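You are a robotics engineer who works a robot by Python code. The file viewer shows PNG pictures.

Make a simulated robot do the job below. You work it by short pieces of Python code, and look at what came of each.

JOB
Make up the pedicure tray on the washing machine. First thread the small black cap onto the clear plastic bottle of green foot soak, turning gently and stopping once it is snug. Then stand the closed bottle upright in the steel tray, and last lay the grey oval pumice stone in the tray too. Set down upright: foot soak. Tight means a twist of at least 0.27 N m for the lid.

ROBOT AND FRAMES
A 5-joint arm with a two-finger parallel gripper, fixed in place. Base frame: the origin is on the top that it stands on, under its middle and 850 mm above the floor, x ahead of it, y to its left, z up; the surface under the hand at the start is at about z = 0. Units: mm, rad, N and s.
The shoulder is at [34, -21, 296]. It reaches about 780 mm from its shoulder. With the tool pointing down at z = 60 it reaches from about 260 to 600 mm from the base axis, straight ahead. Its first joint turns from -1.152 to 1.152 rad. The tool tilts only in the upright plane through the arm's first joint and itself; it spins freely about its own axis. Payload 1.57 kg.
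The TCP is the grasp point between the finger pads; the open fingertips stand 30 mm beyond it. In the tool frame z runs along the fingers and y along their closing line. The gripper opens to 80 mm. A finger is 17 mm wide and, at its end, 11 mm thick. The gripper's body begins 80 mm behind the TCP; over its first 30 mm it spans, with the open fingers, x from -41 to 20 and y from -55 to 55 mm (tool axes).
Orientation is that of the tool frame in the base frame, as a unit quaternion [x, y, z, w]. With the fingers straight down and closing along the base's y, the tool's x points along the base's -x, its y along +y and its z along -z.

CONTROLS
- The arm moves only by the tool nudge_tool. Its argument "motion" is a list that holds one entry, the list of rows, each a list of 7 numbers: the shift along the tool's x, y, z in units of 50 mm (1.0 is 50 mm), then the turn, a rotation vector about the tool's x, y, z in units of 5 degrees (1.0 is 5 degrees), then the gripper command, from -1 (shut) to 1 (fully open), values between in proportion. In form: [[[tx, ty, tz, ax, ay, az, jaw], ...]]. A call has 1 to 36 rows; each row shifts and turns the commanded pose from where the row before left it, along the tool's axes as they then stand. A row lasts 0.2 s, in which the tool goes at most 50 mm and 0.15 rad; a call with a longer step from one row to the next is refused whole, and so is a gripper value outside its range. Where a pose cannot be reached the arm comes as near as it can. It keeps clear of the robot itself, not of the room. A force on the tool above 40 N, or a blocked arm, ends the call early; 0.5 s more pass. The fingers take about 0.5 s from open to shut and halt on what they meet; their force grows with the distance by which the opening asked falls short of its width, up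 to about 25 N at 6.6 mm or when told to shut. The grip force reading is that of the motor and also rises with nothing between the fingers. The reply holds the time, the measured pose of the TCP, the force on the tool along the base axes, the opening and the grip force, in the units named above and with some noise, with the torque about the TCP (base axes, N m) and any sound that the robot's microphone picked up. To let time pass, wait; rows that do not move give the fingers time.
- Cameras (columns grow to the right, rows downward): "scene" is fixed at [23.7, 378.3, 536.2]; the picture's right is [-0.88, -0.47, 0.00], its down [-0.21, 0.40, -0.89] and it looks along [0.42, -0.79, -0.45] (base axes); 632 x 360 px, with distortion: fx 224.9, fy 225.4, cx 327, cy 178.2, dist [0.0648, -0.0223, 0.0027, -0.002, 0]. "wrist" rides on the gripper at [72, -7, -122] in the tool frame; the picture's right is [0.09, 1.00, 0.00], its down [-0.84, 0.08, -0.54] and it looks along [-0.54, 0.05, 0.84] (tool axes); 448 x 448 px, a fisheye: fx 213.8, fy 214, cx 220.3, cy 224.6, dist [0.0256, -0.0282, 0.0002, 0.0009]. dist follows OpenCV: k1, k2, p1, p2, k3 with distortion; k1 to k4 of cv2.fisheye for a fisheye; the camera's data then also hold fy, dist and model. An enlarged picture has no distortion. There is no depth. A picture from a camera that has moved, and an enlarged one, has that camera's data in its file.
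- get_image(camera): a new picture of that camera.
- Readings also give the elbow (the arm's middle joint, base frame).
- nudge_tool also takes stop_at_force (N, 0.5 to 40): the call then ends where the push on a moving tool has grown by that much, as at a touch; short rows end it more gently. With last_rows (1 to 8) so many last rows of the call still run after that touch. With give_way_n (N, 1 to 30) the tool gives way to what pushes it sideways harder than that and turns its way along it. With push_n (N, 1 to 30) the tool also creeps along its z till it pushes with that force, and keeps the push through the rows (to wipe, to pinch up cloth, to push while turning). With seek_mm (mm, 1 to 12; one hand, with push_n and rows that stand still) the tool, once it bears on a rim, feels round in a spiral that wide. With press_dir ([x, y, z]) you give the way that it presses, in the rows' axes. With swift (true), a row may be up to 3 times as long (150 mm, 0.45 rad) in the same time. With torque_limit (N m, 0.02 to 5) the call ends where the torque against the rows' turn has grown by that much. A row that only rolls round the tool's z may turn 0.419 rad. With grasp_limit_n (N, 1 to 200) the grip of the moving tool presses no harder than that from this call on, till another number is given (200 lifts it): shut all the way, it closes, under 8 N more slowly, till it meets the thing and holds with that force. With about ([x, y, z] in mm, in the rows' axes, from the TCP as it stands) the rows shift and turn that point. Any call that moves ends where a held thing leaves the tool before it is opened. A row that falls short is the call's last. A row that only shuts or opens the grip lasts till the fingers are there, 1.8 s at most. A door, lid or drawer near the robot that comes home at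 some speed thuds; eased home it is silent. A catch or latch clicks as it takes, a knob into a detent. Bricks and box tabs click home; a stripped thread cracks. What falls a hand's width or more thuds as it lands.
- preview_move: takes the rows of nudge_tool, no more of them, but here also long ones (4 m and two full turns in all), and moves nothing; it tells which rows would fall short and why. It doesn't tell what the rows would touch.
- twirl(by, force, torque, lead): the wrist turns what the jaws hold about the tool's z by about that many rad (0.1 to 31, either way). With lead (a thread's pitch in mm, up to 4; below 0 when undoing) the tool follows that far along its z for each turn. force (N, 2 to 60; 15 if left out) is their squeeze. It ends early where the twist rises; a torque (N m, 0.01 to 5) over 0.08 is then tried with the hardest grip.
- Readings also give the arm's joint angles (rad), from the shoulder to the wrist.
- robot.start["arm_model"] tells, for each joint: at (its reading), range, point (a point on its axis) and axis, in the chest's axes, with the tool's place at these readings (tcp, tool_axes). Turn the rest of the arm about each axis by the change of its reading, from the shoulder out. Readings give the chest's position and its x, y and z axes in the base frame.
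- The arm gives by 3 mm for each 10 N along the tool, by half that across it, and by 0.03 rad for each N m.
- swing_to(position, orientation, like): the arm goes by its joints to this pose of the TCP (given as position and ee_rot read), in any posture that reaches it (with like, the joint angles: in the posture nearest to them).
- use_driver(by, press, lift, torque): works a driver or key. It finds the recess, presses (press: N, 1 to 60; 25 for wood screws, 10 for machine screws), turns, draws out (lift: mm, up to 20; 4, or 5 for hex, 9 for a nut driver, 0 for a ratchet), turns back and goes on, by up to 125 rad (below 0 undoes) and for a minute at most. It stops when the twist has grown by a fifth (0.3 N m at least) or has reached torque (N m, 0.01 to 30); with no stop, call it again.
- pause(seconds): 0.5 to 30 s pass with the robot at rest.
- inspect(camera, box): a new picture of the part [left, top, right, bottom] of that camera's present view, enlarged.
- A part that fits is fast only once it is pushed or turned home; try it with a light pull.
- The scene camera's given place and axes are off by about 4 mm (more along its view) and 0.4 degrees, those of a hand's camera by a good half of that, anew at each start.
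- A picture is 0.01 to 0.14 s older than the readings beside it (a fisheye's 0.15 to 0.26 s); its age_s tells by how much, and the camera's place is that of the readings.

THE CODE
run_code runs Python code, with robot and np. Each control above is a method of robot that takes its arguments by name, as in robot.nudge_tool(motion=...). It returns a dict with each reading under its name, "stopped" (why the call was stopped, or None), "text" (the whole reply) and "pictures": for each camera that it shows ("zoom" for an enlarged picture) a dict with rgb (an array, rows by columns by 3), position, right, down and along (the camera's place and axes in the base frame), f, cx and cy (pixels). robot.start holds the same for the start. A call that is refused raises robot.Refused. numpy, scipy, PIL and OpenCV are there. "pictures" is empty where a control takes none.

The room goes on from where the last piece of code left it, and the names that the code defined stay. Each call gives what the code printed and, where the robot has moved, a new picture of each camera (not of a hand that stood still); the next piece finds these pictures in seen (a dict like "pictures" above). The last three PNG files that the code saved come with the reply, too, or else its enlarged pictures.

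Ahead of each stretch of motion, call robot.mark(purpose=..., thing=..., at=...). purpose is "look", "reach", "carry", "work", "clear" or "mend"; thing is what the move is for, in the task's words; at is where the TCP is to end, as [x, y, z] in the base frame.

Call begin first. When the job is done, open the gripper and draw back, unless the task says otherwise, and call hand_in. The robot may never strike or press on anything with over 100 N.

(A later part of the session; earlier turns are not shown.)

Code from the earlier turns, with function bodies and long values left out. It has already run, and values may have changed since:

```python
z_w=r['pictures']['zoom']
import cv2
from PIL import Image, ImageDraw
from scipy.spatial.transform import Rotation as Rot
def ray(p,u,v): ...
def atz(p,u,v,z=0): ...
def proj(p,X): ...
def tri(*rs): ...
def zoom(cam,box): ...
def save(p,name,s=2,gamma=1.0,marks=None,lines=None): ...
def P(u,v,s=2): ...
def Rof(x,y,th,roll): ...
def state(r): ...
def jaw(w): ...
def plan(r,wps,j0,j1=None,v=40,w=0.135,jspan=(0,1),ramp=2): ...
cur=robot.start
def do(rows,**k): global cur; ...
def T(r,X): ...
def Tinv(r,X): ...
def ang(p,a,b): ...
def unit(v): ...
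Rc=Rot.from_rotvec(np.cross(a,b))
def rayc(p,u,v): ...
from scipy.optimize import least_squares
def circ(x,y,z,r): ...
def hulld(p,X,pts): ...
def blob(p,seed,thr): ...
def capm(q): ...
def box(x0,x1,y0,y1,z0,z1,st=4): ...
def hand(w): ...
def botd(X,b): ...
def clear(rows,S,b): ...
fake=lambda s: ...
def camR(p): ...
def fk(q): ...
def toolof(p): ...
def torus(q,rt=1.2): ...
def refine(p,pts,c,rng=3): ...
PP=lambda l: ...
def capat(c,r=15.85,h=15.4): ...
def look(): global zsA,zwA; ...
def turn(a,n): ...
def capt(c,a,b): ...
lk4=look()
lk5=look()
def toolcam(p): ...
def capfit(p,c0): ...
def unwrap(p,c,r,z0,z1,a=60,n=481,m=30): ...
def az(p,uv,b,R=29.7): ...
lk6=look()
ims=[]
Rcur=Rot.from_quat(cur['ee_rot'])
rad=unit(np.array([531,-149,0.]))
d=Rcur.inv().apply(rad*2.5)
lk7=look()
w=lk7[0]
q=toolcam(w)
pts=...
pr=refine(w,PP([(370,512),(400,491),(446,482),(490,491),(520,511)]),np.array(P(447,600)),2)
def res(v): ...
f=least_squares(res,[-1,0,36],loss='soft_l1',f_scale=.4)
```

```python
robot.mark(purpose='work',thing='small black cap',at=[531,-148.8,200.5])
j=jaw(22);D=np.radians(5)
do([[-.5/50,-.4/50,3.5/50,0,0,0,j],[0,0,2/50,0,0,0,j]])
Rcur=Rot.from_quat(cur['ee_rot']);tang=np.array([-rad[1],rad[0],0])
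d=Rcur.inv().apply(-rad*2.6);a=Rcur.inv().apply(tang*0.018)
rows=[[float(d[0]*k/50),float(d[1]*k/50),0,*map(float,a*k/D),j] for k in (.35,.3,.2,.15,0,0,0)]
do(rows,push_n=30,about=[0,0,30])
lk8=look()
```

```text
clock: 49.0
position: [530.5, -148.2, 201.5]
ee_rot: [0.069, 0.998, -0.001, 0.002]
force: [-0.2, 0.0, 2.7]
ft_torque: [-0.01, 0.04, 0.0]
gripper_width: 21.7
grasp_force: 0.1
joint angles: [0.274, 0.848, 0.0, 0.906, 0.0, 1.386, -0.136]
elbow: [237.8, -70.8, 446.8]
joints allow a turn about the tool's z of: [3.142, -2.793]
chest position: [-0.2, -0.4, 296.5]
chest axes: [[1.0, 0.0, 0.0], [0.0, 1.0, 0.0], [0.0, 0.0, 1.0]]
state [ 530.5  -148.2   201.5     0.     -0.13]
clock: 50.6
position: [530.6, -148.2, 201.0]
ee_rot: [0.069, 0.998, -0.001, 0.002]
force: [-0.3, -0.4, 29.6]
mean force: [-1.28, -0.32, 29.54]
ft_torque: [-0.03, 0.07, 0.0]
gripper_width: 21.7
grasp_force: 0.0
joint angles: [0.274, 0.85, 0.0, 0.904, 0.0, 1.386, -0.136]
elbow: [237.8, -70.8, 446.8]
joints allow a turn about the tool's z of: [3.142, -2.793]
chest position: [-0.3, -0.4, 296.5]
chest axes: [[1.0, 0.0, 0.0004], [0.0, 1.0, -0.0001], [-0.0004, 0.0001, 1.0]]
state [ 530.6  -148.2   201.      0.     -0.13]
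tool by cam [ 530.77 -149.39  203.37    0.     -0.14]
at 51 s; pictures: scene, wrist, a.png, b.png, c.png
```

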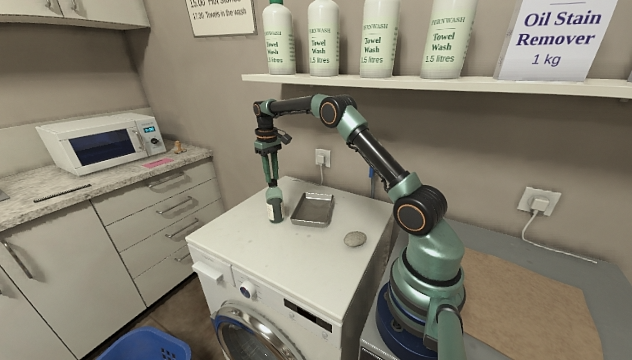

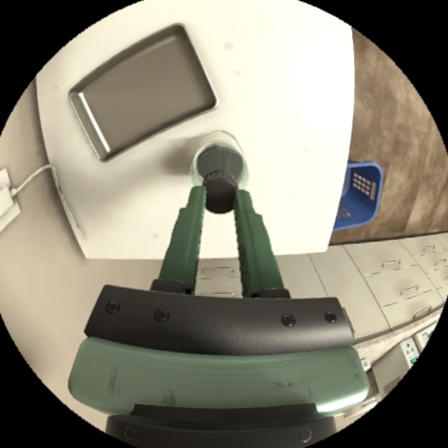

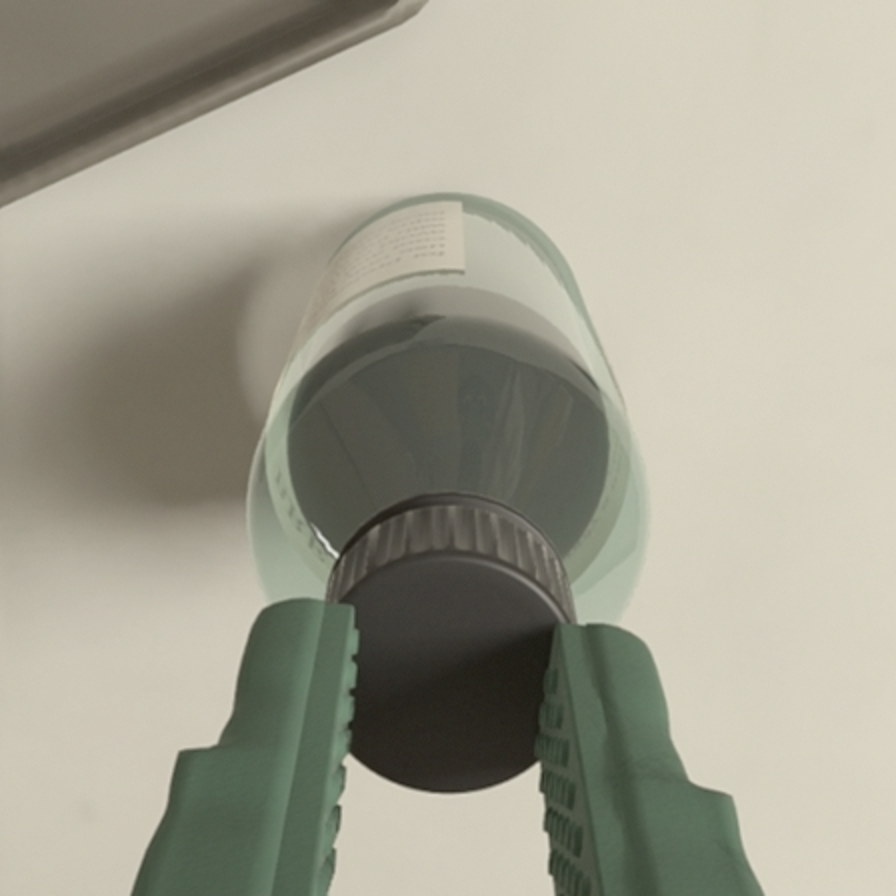

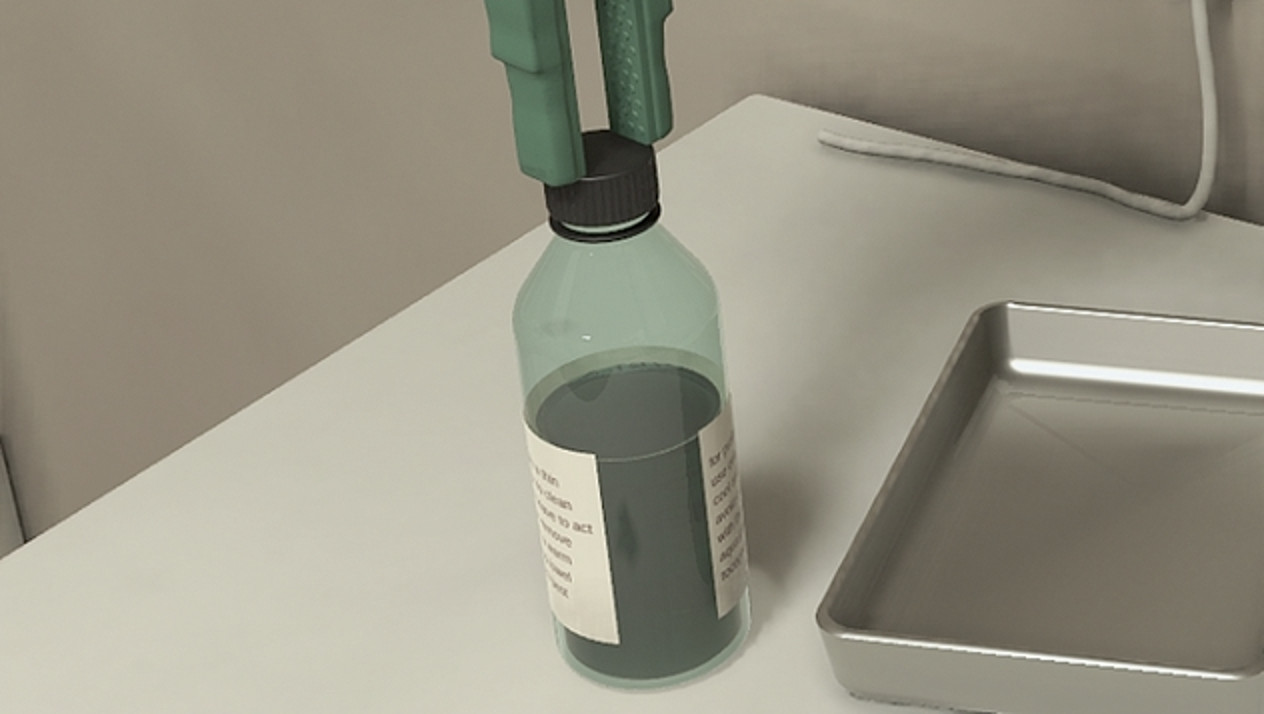

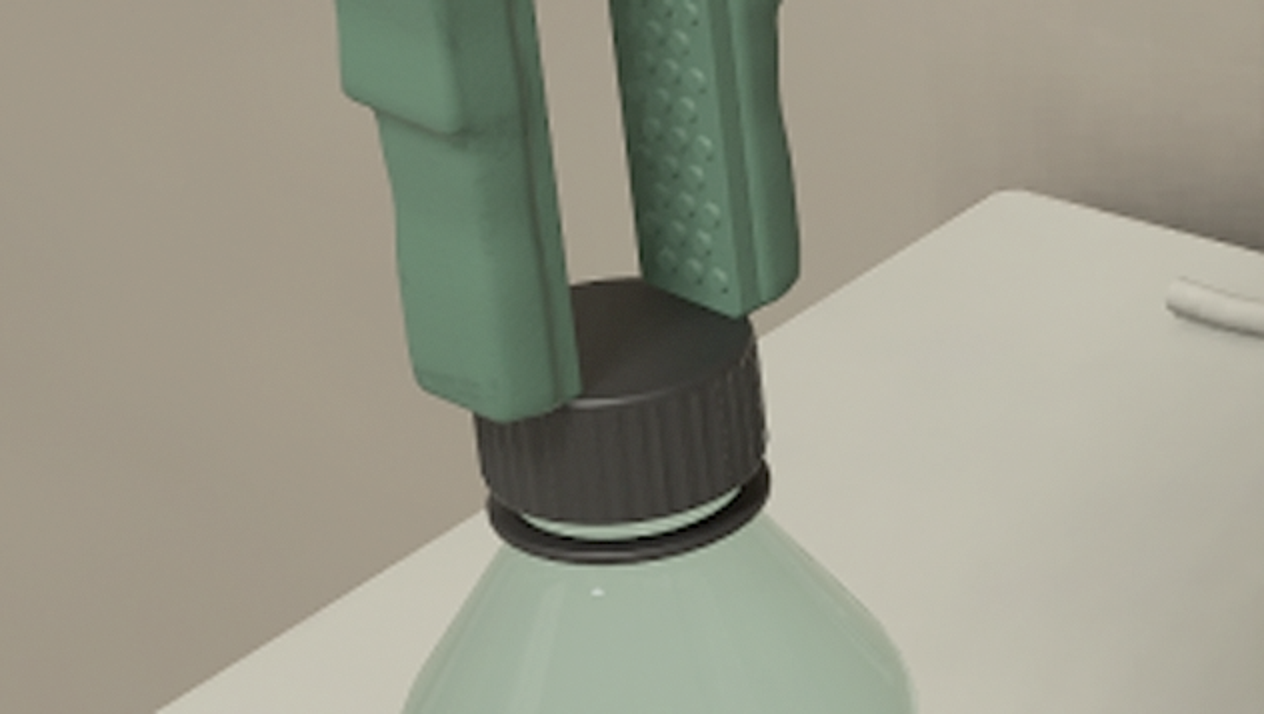

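```python
def more(mm):
    Rcur=Rot.from_quat(cur['ee_rot']);d=Rcur.inv().apply(-rad*0.19*mm+np.array([0,0,-mm]));a=Rcur.inv().apply(tang*0.0013*mm)
    return [*map(float,d/50),*map(float,a/D),j]
still=[0,0,0,0,0,0,j]
do([more(2),more(1.5),still,still,still],about=[0,0,30])
```

```text
clock: 51.7
position: [530.9, -148.0, 201.0]
ee_rot: [0.069, 0.998, 0.0, -0.003]
force: [-2.2, -0.8, 36.0]
mean force: [-1.93, -1.5, 36.79]
ft_torque: [-0.03, 0.07, -0.01]
gripper_width: 21.7
grasp_force: 0.1
joint angles: [0.274, 0.857, 0.0, 0.894, 0.0, 1.395, -0.134]
elbow: [239.0, -67.6, 447.4]
joints allow a turn about the tool's z of: [3.142, -2.793]
chest position: [-0.3, -0.4, 296.5]
chest axes: [[1.0, 0.0, 0.0005], [0.0, 1.0, -0.0001], [-0.0005, 0.0001, 1.0]]
state [ 530.9  -148.    201.     -0.01   -0.13]
at 52 s; pictures: scene, wrist
```

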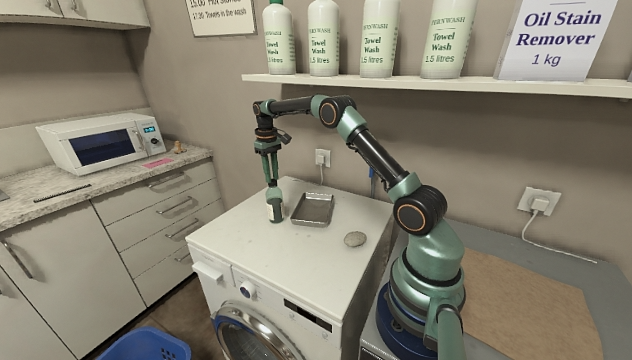

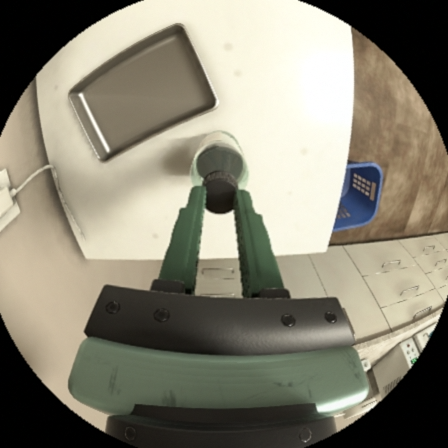

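```python
wB=zoom('wrist',[165,110,275,230])
rows=[[0,0,dz/50,0,0,a/D,j] for dz,a in ((.4,.06),(.2,.1),(0,.1),(0,.1))]
do(rows,torque_limit=0.29)
lk9=look()
```

```text
clock: 54.0
position: [530.7, -149.8, 201.4]
ee_rot: [0.237, 0.972, 0.0, 0.003]
force: [-0.2, 0.4, 3.2]
ft_torque: [0.05, 0.01, 0.0]
gripper_width: 21.7
grasp_force: 0.0
joint angles: [0.274, 0.85, 0.0, 0.904, 0.0, 1.382, 0.204]
elbow: [240.3, -67.7, 448.3]
joints allow a turn about the tool's z of: [2.793, -3.142]
chest position: [-0.2, -0.4, 296.5]
chest axes: [[1.0, 0.0, 0.0], [0.0, 1.0, 0.0], [0.0, 0.0, 1.0]]
stopped in row 4: the torque grew by the amount asked; the commanded pose is now the measured one
state [ 530.7  -149.8   201.4     0.01    0.2 ]
tool by cam [ 530.05 -148.21  202.89    0.      0.21]
at 54 s; pictures: scene, wrist, a.png, b.png, c.png
```

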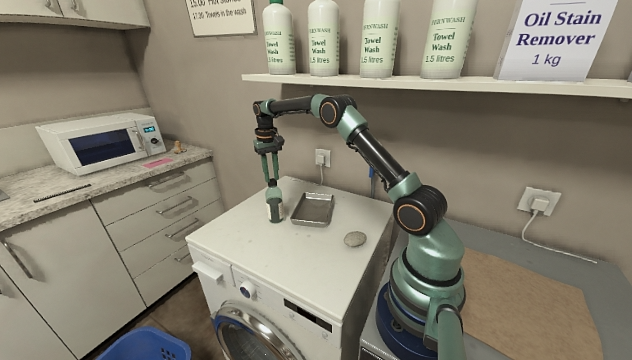

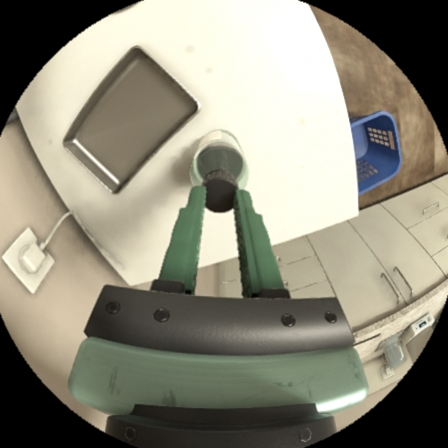

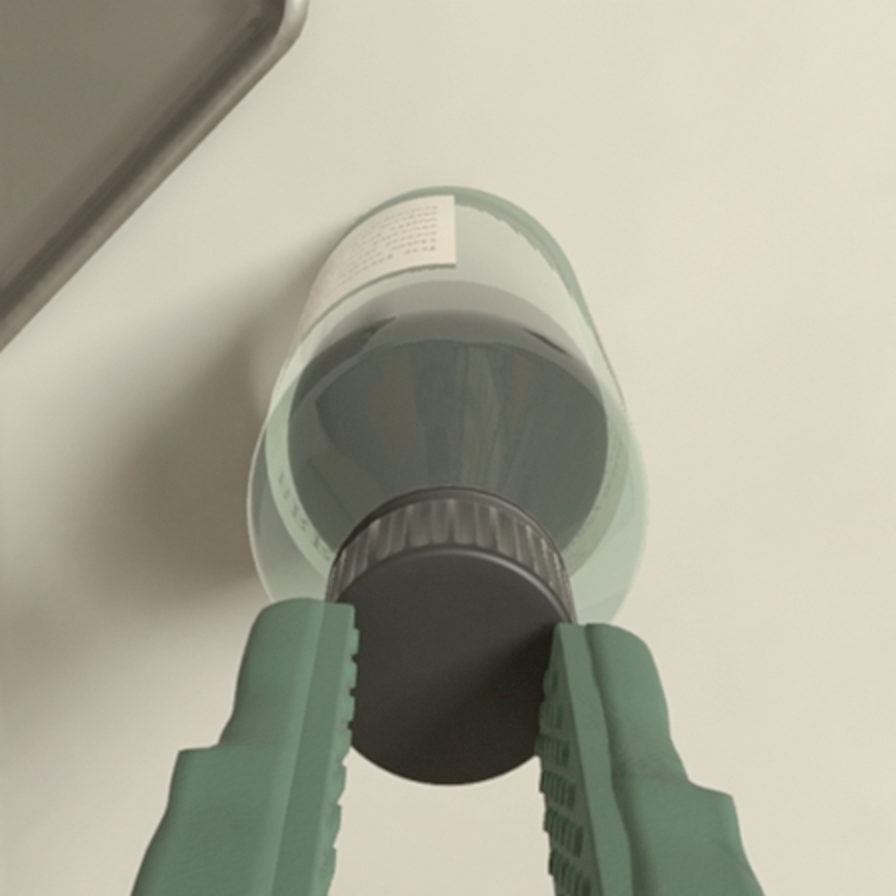

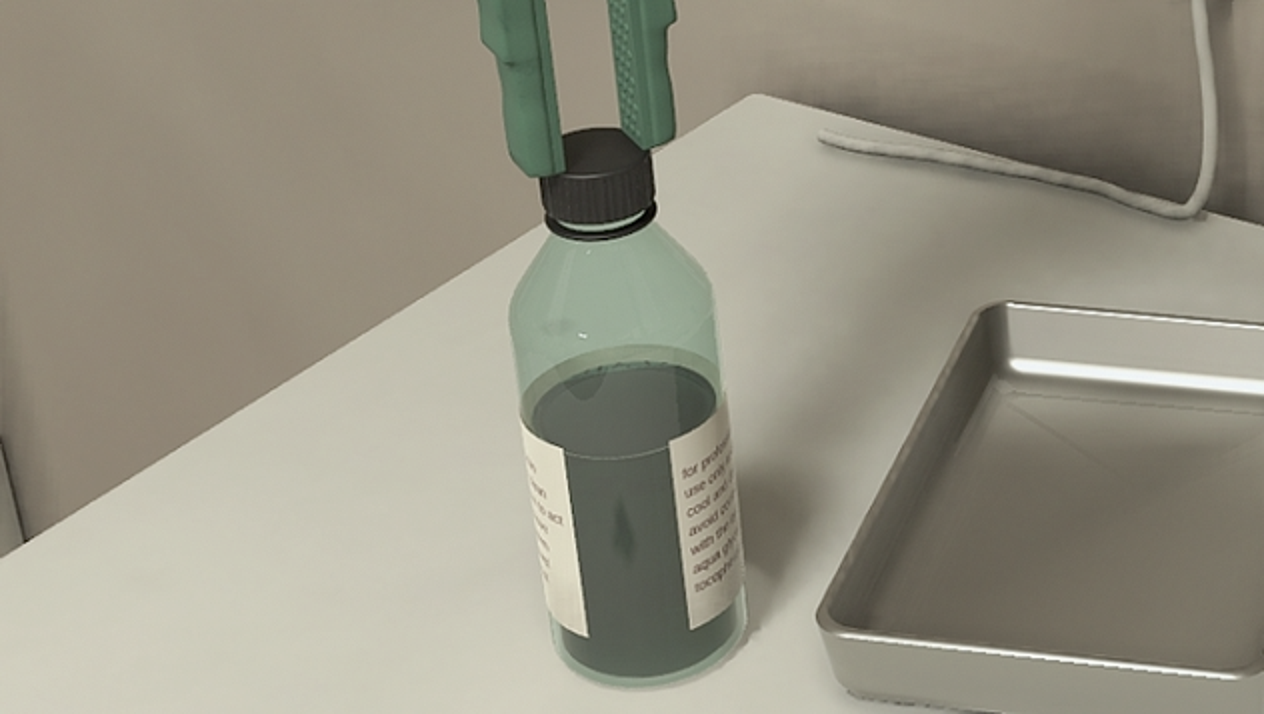

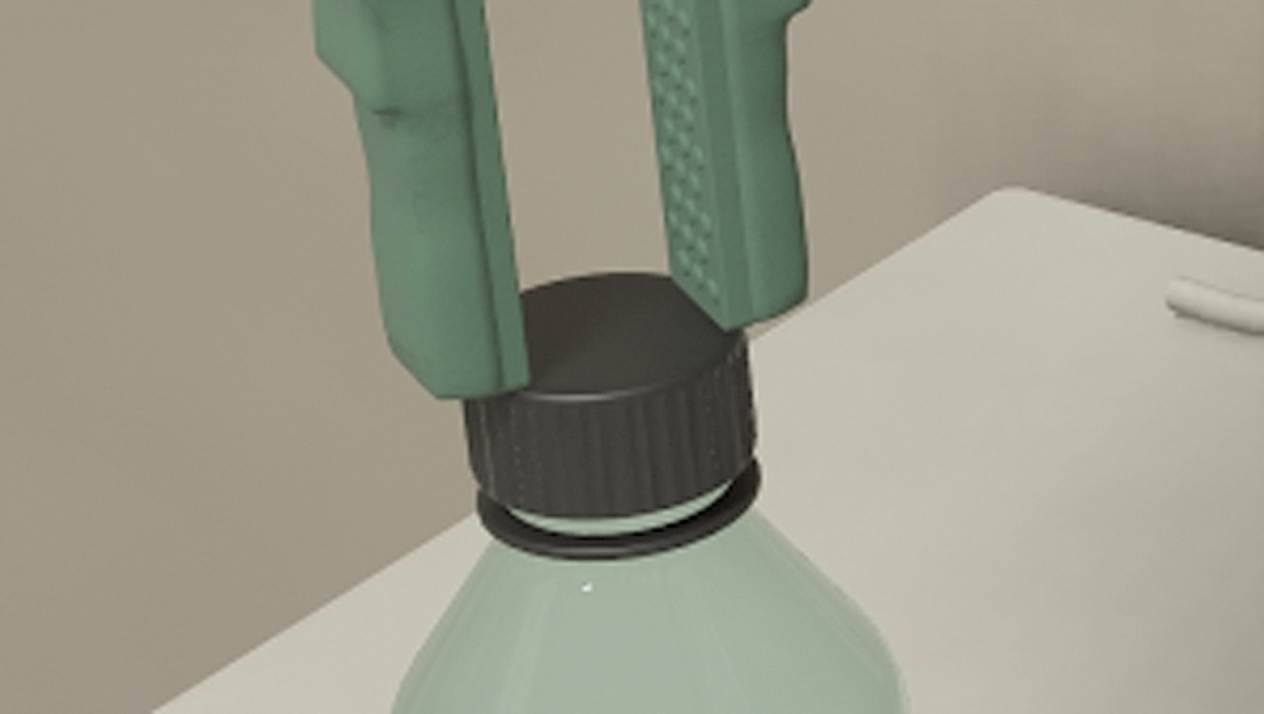

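```python
def topfit(w,dy):
    q=toolcam(w);c=np.array(P(449,668+dy));an=np.radians(np.linspace(50,135,14))
    pts=refine(w,c+np.stack([np.cos(an)*127/2,np.sin(an)*116/2],1),c,3)
    f=least_squares(lambda v:hulld(q,np.r_[circ(v[0],v[1],30.5,15.05),circ(v[0],v[1],31.3,15.85)],pts),[-1,0],loss='soft_l1',f_scale=.3)
    return np.r_[f.x,30.5]
def rel(w,dy):
    c=topfit(w,dy);an=np.linspace(-60,60,481)
    u=unwrap(w,c,15.7,c[2]+2,c[2]+14);pr=u[8:22].mean(0);pr=pr-cv2.GaussianBlur(pr[None],(0,0),25)[0];m=np.abs(an)<30
    ph=np.angle((pr[m]*np.exp(2j*np.pi*an[m]/9.47)).sum())/2/np.pi*9.47
    l=unwrap(w,c,29.7,c[2]+86,c[2]+100,m=30);g=np.gradient(cv2.GaussianBlur(l.mean(0)[None],(0,0),2)[0]);m=np.abs(an-3)<12
    e=an[m][np.abs(g[m]).argmax()]
    print(c,'rib',round(ph,2),'label edge',e,'diff',round(ph-e,2))
    n=lambda u:np.clip((u-u.min())/(np.percentile(u,98)-u.min()),0,1)
    return np.vstack([n(u),n(l)])
Image.fromarray((np.vstack([rel(lk8[0],8),rel(wB,8),rel(lk9[0],0)])*255).astype(np.uint8)).resize((962,540)).save('a.png')
```

```text
[-1.32  0.1  30.5 ] rib -1.54 label edge -0.5 diff -1.04
[-1.37  0.08 30.5 ] rib -1.5 label edge -0.75 diff -0.75
[-0.16  0.01 30.5 ] rib -2.94 label edge -3.25 diff 0.31
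at 54 s; pictures: a.png
```

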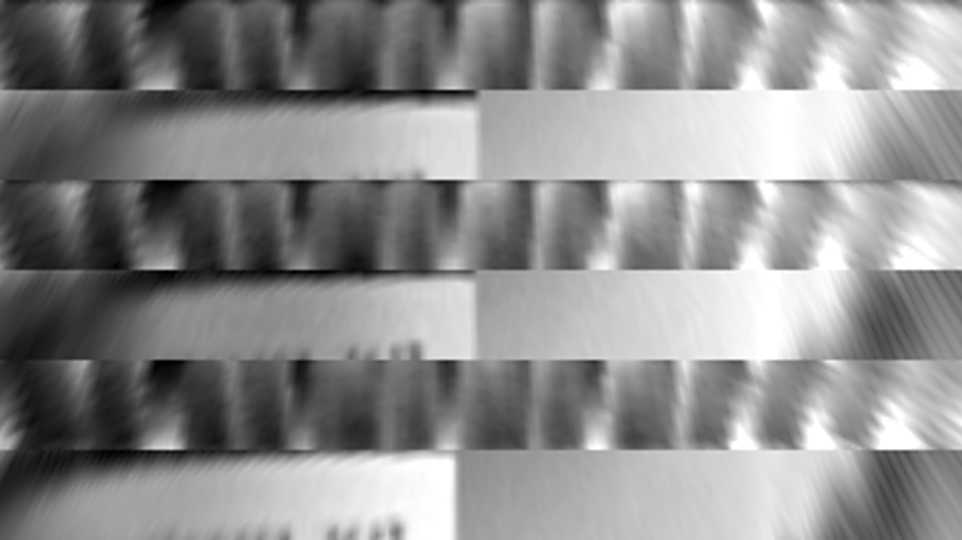

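```python
robot.mark(purpose='work',thing='small black cap',at=[531,-149,201])
Rcur=Rot.from_quat(cur['ee_rot'])
d=Rcur.inv().apply(-rad*2.9);a=Rcur.inv().apply(tang*0.020)
rows=[[float(d[0]*k/50),float(d[1]*k/50),0,*map(float,a*k/D),j] for k in (.35,.3,.2,.15,0,0,0)]
do(rows,push_n=30,about=[0,0,30])
F=cur['mean force'][2]
mm=float(np.clip((38.2-F)/2.08,0,4.4))
do([more(mm*.55),more(mm*.45),still,still],about=[0,0,30])
```

```text
clock: 55.5
position: [532.4, -149.1, 202.0]
ee_rot: [0.237, 0.971, 0.0, 0.0]
force: [-0.7, -0.4, 29.9]
mean force: [-0.9, 0.19, 29.47]
ft_torque: [0.02, 0.01, 0.01]
gripper_width: 21.7
grasp_force: 0.0
joint angles: [0.274, 0.859, 0.0, 0.892, 0.0, 1.391, 0.206]
elbow: [243.1, -68.3, 443.4]
joints allow a turn about the tool's z of: [2.793, -3.142]
chest position: [-0.3, -0.4, 296.5]
chest axes: [[1.0, 0.0, 0.0004], [0.0, 1.0, -0.0001], [-0.0004, 0.0001, 1.0]]
state [ 532.4  -149.1   202.      0.      0.21]
clock: 56.4
position: [532.1, -149.1, 202.1]
ee_rot: [0.237, 0.972, 0.0, 0.003]
force: [-0.7, -0.2, 37.7]
mean force: [-0.38, -0.71, 37.41]
ft_torque: [-0.03, 0.03, 0.03]
gripper_width: 21.7
grasp_force: 0.2
joint angles: [0.274, 0.848, 0.0, 0.908, 0.0, 1.379, 0.206]
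elbow: [240.1, -64.9, 449.1]
joints allow a turn about the tool's z of: [2.793, -3.142]
chest position: [-0.3, -0.4, 296.5]
chest axes: [[1.0, 0.0, 0.0005], [0.0, 1.0, -0.0001], [-0.0005, 0.0001, 1.0]]
state [ 532.1  -149.1   202.1     0.01    0.21]
at 56 s; pictures: scene, wrist
```

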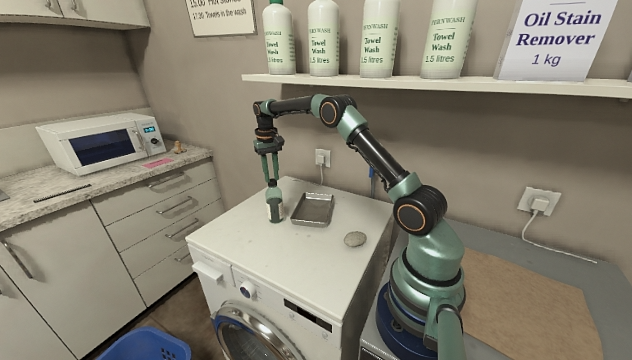

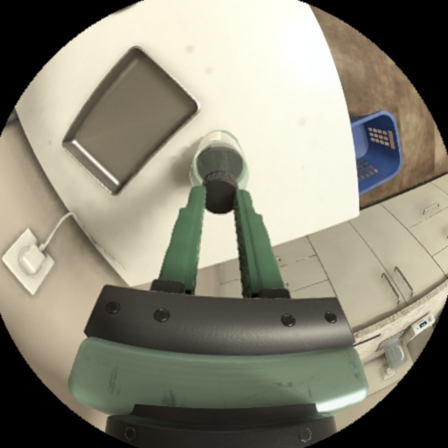

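```python
wC=zoom('wrist',[165,110,275,230])
rows=[[0,0,.5/50,0,0,0,j],[0,0,0,0,0,.41/D,j],[0,0,0,0,0,.15/D,j],[0,0,0,0,0,.06/D,j]]
do(rows,torque_limit=0.31)
lk10=look()
for w,dy in ((wC,6),(lk10[0],4)):
    _=rel(w,dy)
```

```text
clock: 58.0
position: [532.6, -149.1, 202.1]
ee_rot: [0.518, 0.855, 0.0, 0.0]
force: [-0.6, -0.4, 37.6]
ft_torque: [-0.04, 0.02, 0.33]
gripper_width: 21.7
grasp_force: 0.5
joint angles: [0.272, 0.86, 0.0, 0.888, 0.0, 1.393, 0.819]
elbow: [241.8, -69.0, 445.3]
joints allow a turn about the tool's z of: [2.094, -3.84]
chest position: [-0.3, -0.4, 296.5]
chest axes: [[1.0, 0.0, 0.0005], [0.0, 1.0, -0.0001], [-0.0005, 0.0001, 1.0]]
state [ 532.6  -149.1   202.1     0.      0.82]
tool by cam [ 532.08 -148.02  202.98   -0.      0.82]
[-1.5   0.14 30.5 ] rib -1.96 label edge -3.25 diff 1.29
[-1.42  0.23 30.5 ] rib -4.12 label edge -4.5 diff 0.38
at 58 s; pictures: scene, wrist, a.png, b.png, c.png
```

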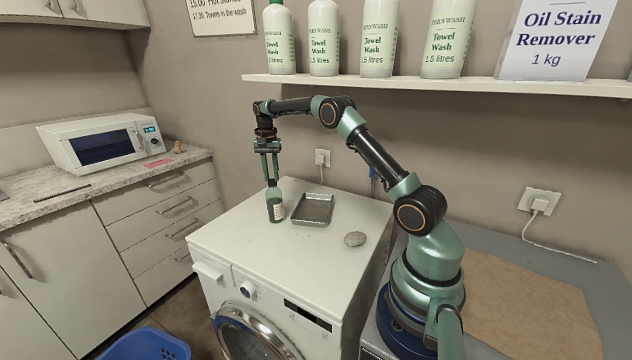

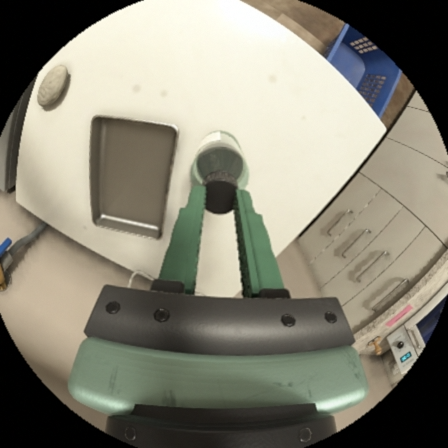

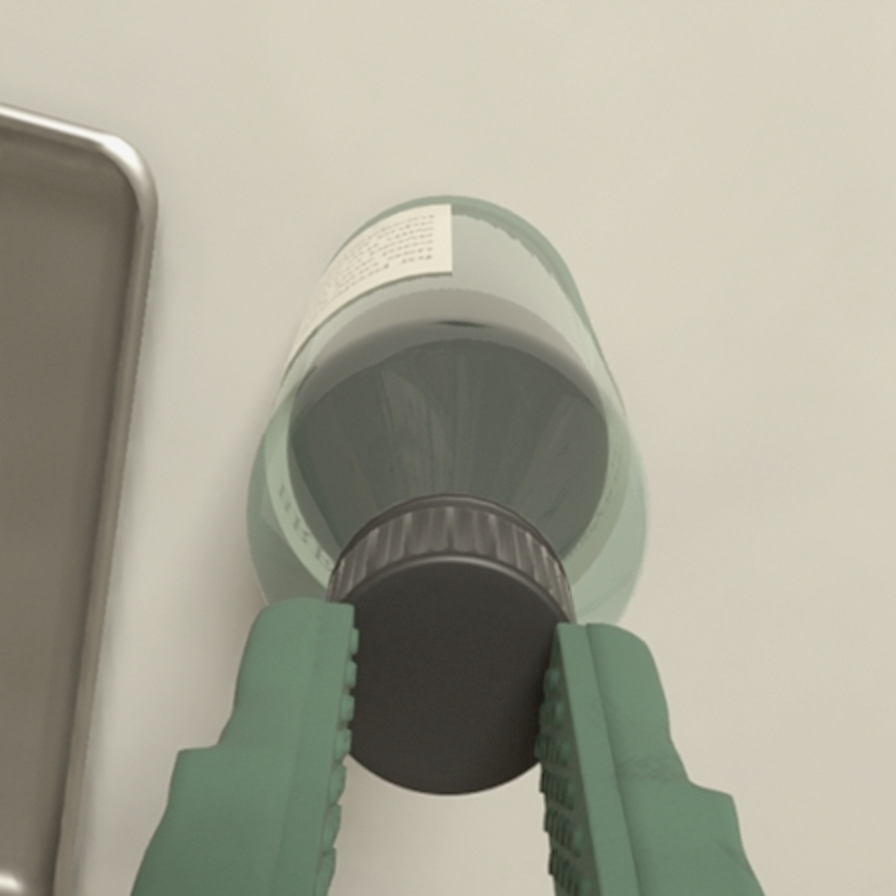

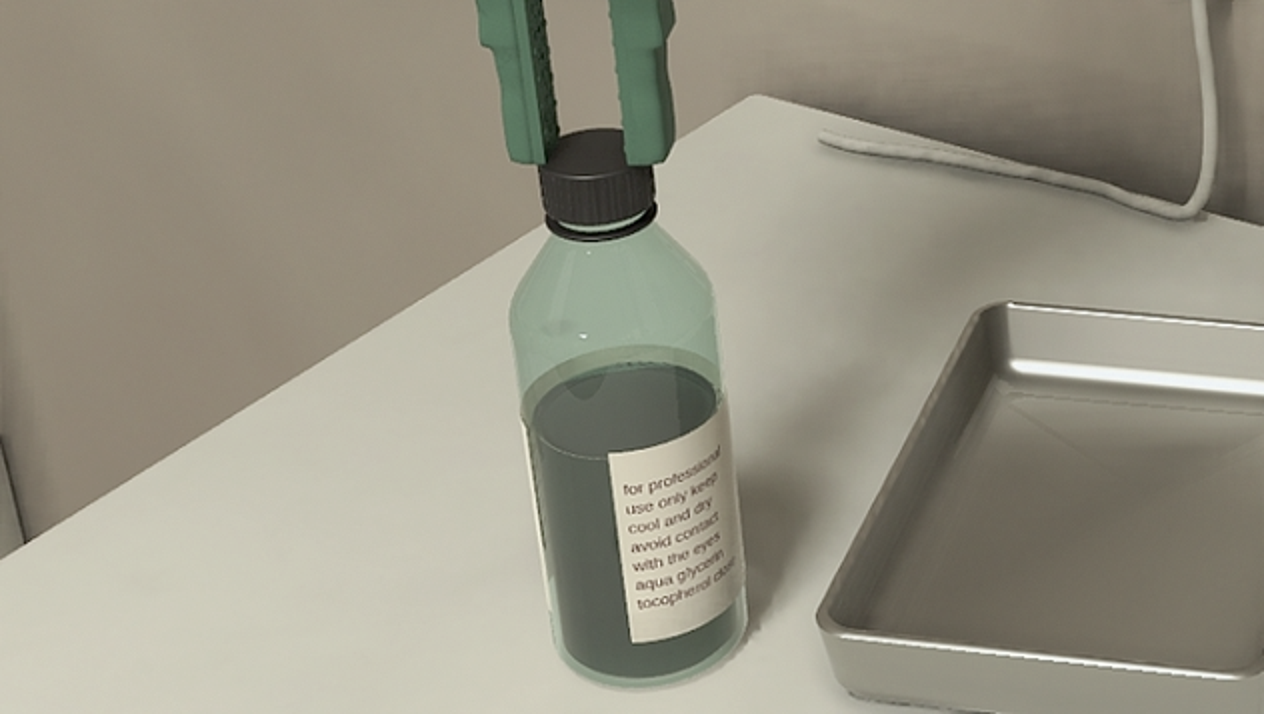

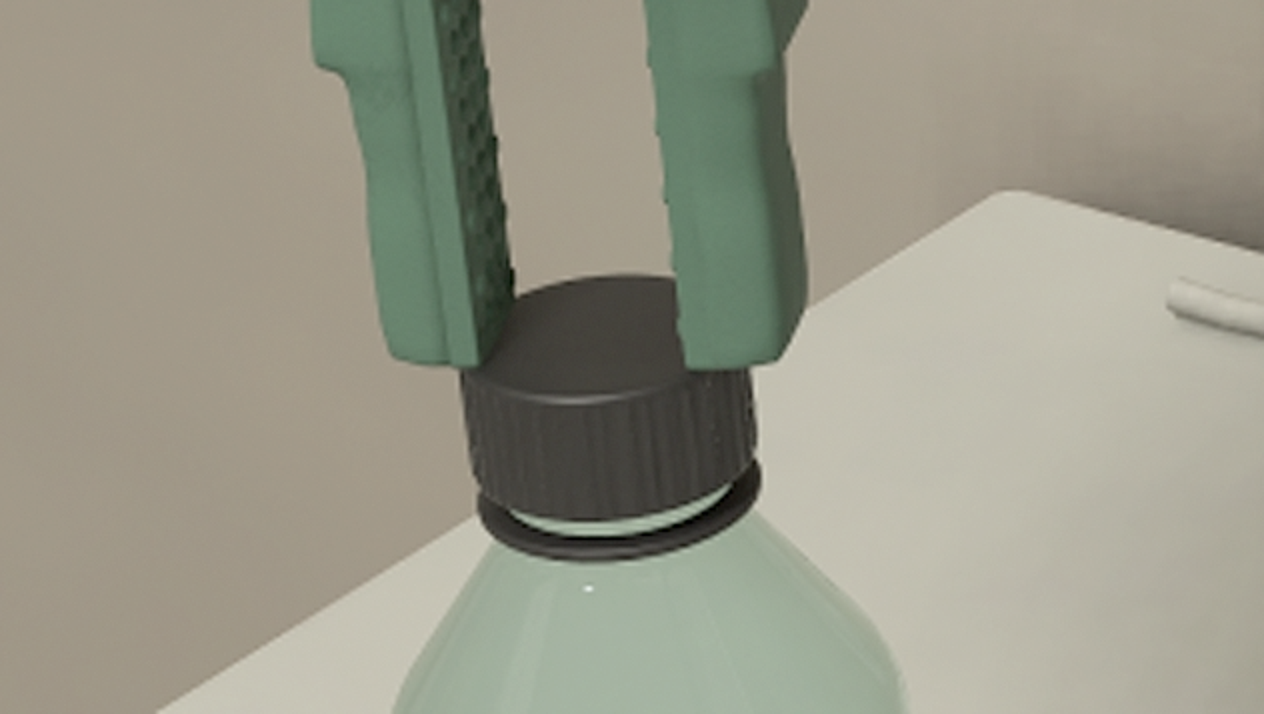

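```python
zt3=zoom('wrist',[78,102,192,250]);save(zt3,'a.png')
zst=zoom('scene',[282,182,346,234]);save(zst,'b.png')
zss=zoom('scene',[336,224,376,254]);save(zss,'c.png')
```

```text
at 58 s; pictures: a.png, b.png, c.png
```

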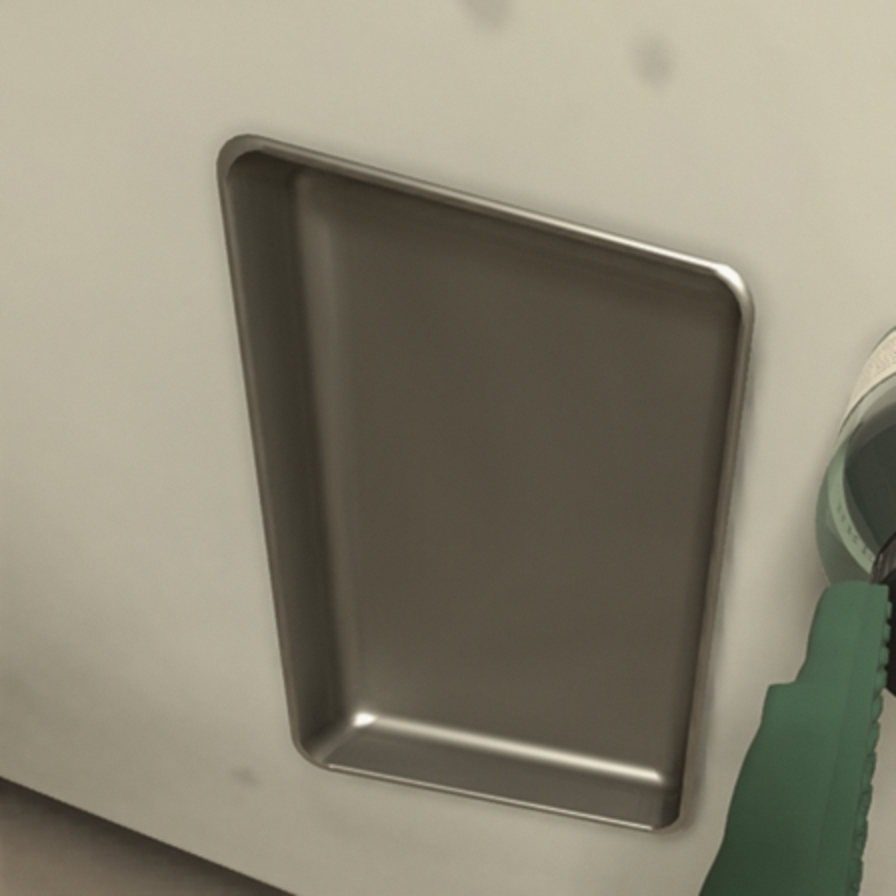

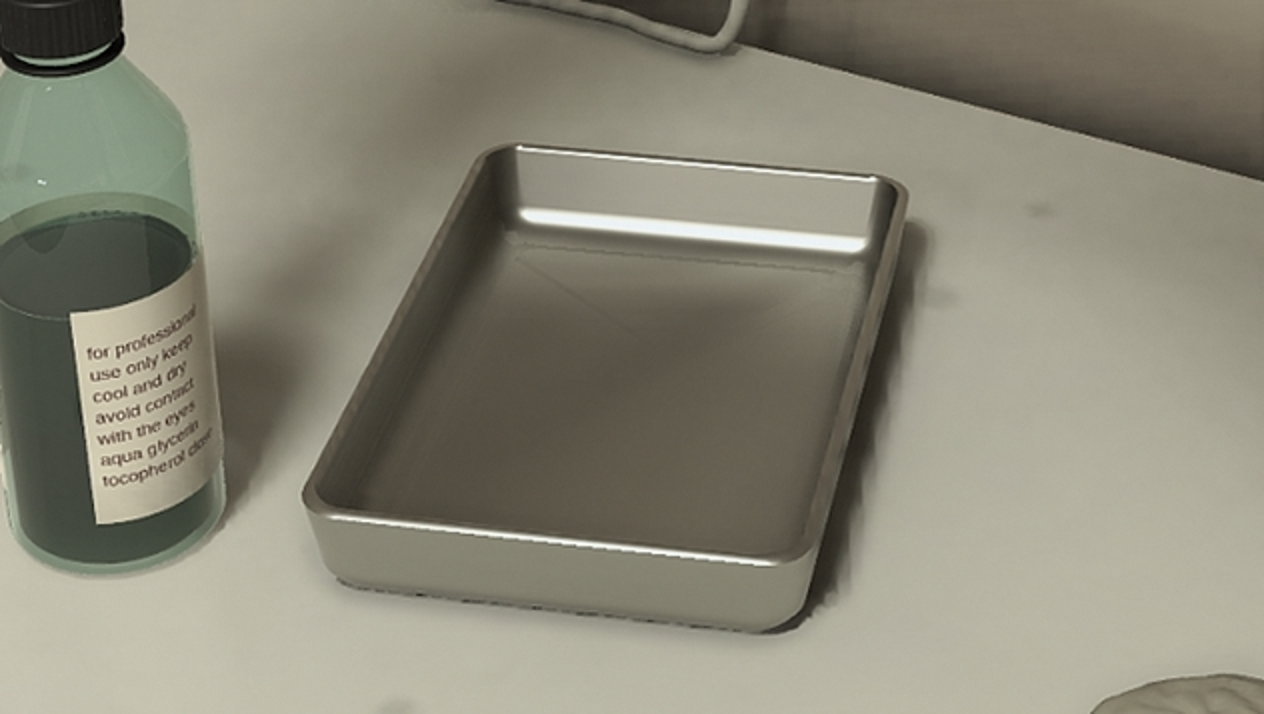

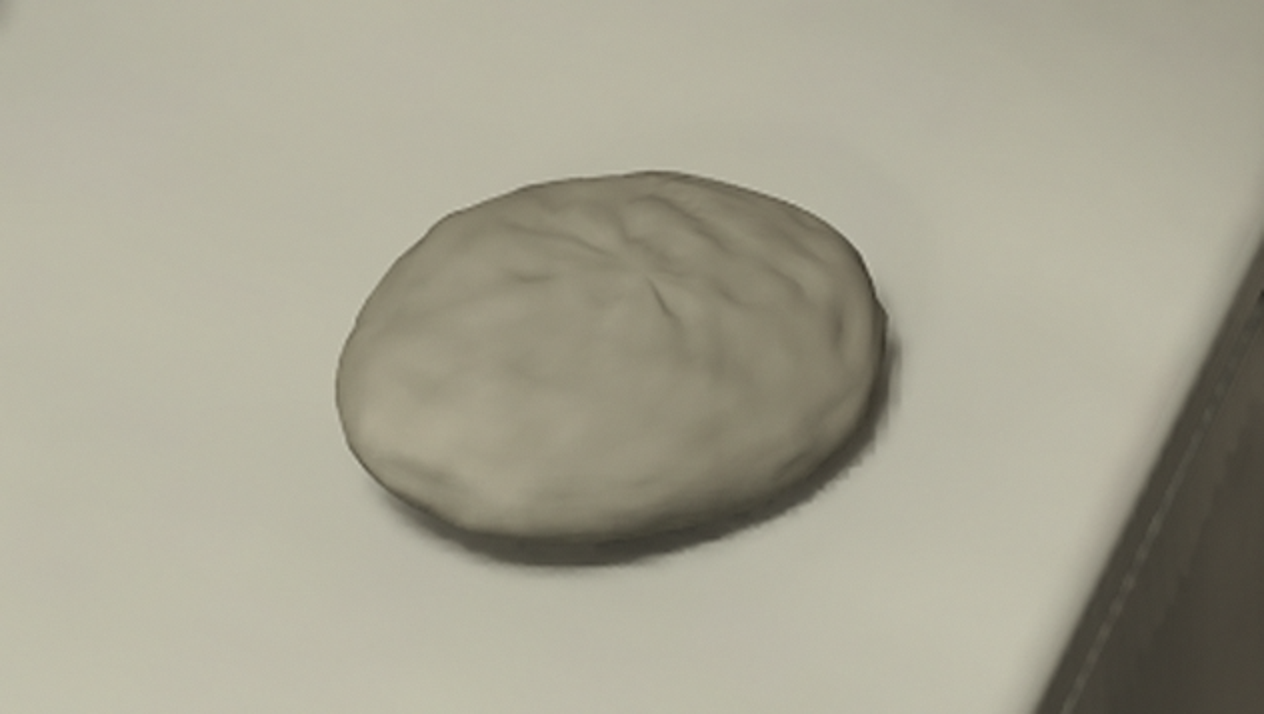

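```python
C=[]
for a,b in (((740,275),(310,505)),((226,142),(805,560)),((303,757),(900,182)),((680,826),(495,147))):
    X,e=tri(ray(zt3,*P(*a)),rayc(zst,*P(*b)));C.append(X);print(X,e)
C=np.array(C);TC=C.mean(0);ul=unit(((C[2]+C[3])-(C[0]+C[1]))*[1,1,0]);uw=np.array([-ul[1],ul[0],0])
print(TC,ul,uw,np.linalg.norm(C[0]-C[1]),np.linalg.norm(C[1]-C[2]))
zsw=zoom('wrist',[25,55,85,120]);save(zsw,'a.png')
def corr(p):
    q=dict(p)
    for k in('right','down','along'):q[k]=Rc.apply(p[k])
    return q
ss=PP([(335,385),(355,320),(400,255),(445,217),(530,185),(655,171),(740,186),(820,220),(865,265),(887,325),(875,390),(840,445),(790,485),(710,520),(600,542),(480,535),(400,498),(350,445)])
sw=np.array([(205,130),(208,117),(220,111),(237,114),(252,126),(262,142),(263,158),(256,168),(243,171),(225,166),(211,150)],float)
U,V=np.meshgrid(np.linspace(0,2*np.pi,60),np.linspace(-np.pi/2,np.pi/2,21));SP=np.stack([np.cos(V)*np.cos(U),np.cos(V)*np.sin(U),np.sin(V)],-1).reshape(-1,3)
def ell(q): return Rot.from_rotvec([0,0,q[5]]).apply(SP*q[2:5])+[q[0],q[1],q[4]]
f=least_squares(lambda q:np.r_[hulld(zss,ell(q)+q[6]*zss['right']+q[7]*zss['down'],ss)/4,hulld(z_w,ell(q),sw)/.6],[217,-182,38,27,13,.8,0,0]);print(f.x,np.degrees(f.x[5]));ST=f.x
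```

```text
[ 462.38 -145.62   31.02] [np.float64(0.8003800426583935), np.float64(0.80038004265841)]
[ 337.41 -189.87   28.87] [np.float64(0.4419738629281583), np.float64(0.44197386292810503)]
[ 400.23 -367.98   31.93] [np.float64(2.219789321203835), np.float64(2.2197893212037783)]
[ 525.64 -327.61   29.06] [np.float64(0.9599832707719365), np.float64(0.9599832707718521)]
[ 431.41 -257.77   30.22] [ 0.33 -0.94  0.  ] [0.94 0.33 0.  ] 132.58920694891572 188.8823787572432
[ 219.08 -179.65   42.74   29.24   16.58    1.05    2.65    0.35] 59.90267589514123
at 58 s; pictures: a.png
```

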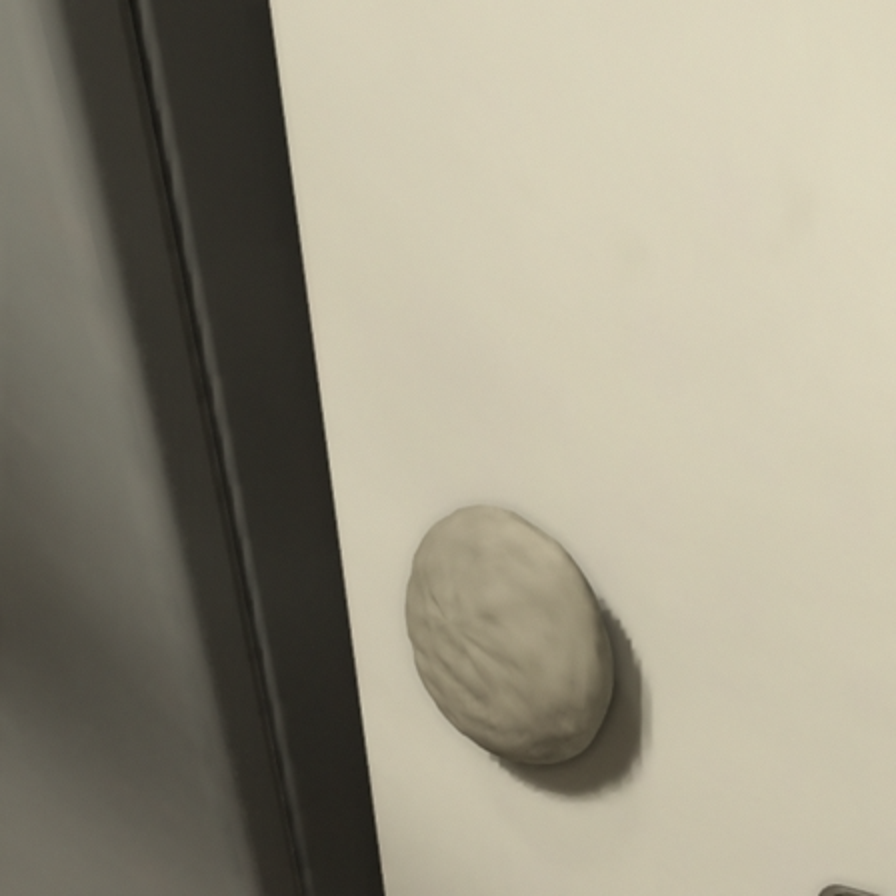

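```python
robot.mark(purpose='reach',thing='closed bottle of foot soak',at=[532.3,-149,186])
do([more(-10),more(-10.5),[0,0,0,0,0,0,jaw(44)]],about=[0,0,30])
if abs(cur['force'][2])<3 and cur['gripper_width']>40:
    rows,S=plan(cur,[[532.3,-149,186,0,state(cur)[4]]],jaw(44),v=10,ramp=1)
    do(rows+[[0,0,0,0,0,0,-1]],grasp_limit_n=18)
lk11=look()
```

```text
clock: 58.9
position: [532.2, -148.9, 201.7]
ee_rot: [0.524, 0.851, 0.0, 0.0]
force: [0.3, 0.4, 0.4]
ft_torque: [-0.01, 0.0, -0.04]
gripper_width: 43.7
grasp_force: 0.0
joint angles: [0.272, 0.859, 0.0, 0.892, 0.0, 1.391, 0.829]
elbow: [239.6, -65.9, 444.7]
joints allow a turn about the tool's z of: [2.094, -3.84]
chest position: [-0.2, -0.4, 296.5]
chest axes: [[1.0, 0.0, 0.0], [0.0, 1.0, 0.0], [0.0, 0.0, 1.0]]
state [ 532.2  -148.9   201.7     0.      0.83]
clock: 61.2
position: [531.9, -148.7, 185.6]
ee_rot: [0.524, 0.851, 0.0, 0.0]
force: [0.8, 0.6, -0.3]
ft_torque: [0.04, -0.05, -0.01]
gripper_width: 30.8
grasp_force: 17.0
joint angles: [0.272, 0.869, 0.0, 0.925, 0.0, 1.347, 0.831]
elbow: [244.1, -69.4, 443.7]
joints allow a turn about the tool's z of: [2.094, -3.84]
chest position: [-0.2, -0.4, 296.5]
chest axes: [[1.0, 0.0, 0.0], [0.0, 1.0, 0.0], [0.0, 0.0, 1.0]]
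state [ 531.9  -148.7   185.6     0.      0.83]
tool by cam [ 531.86 -146.74  184.61   -0.      0.83]
at 61 s; pictures: scene, wrist, a.png, b.png, c.png
```

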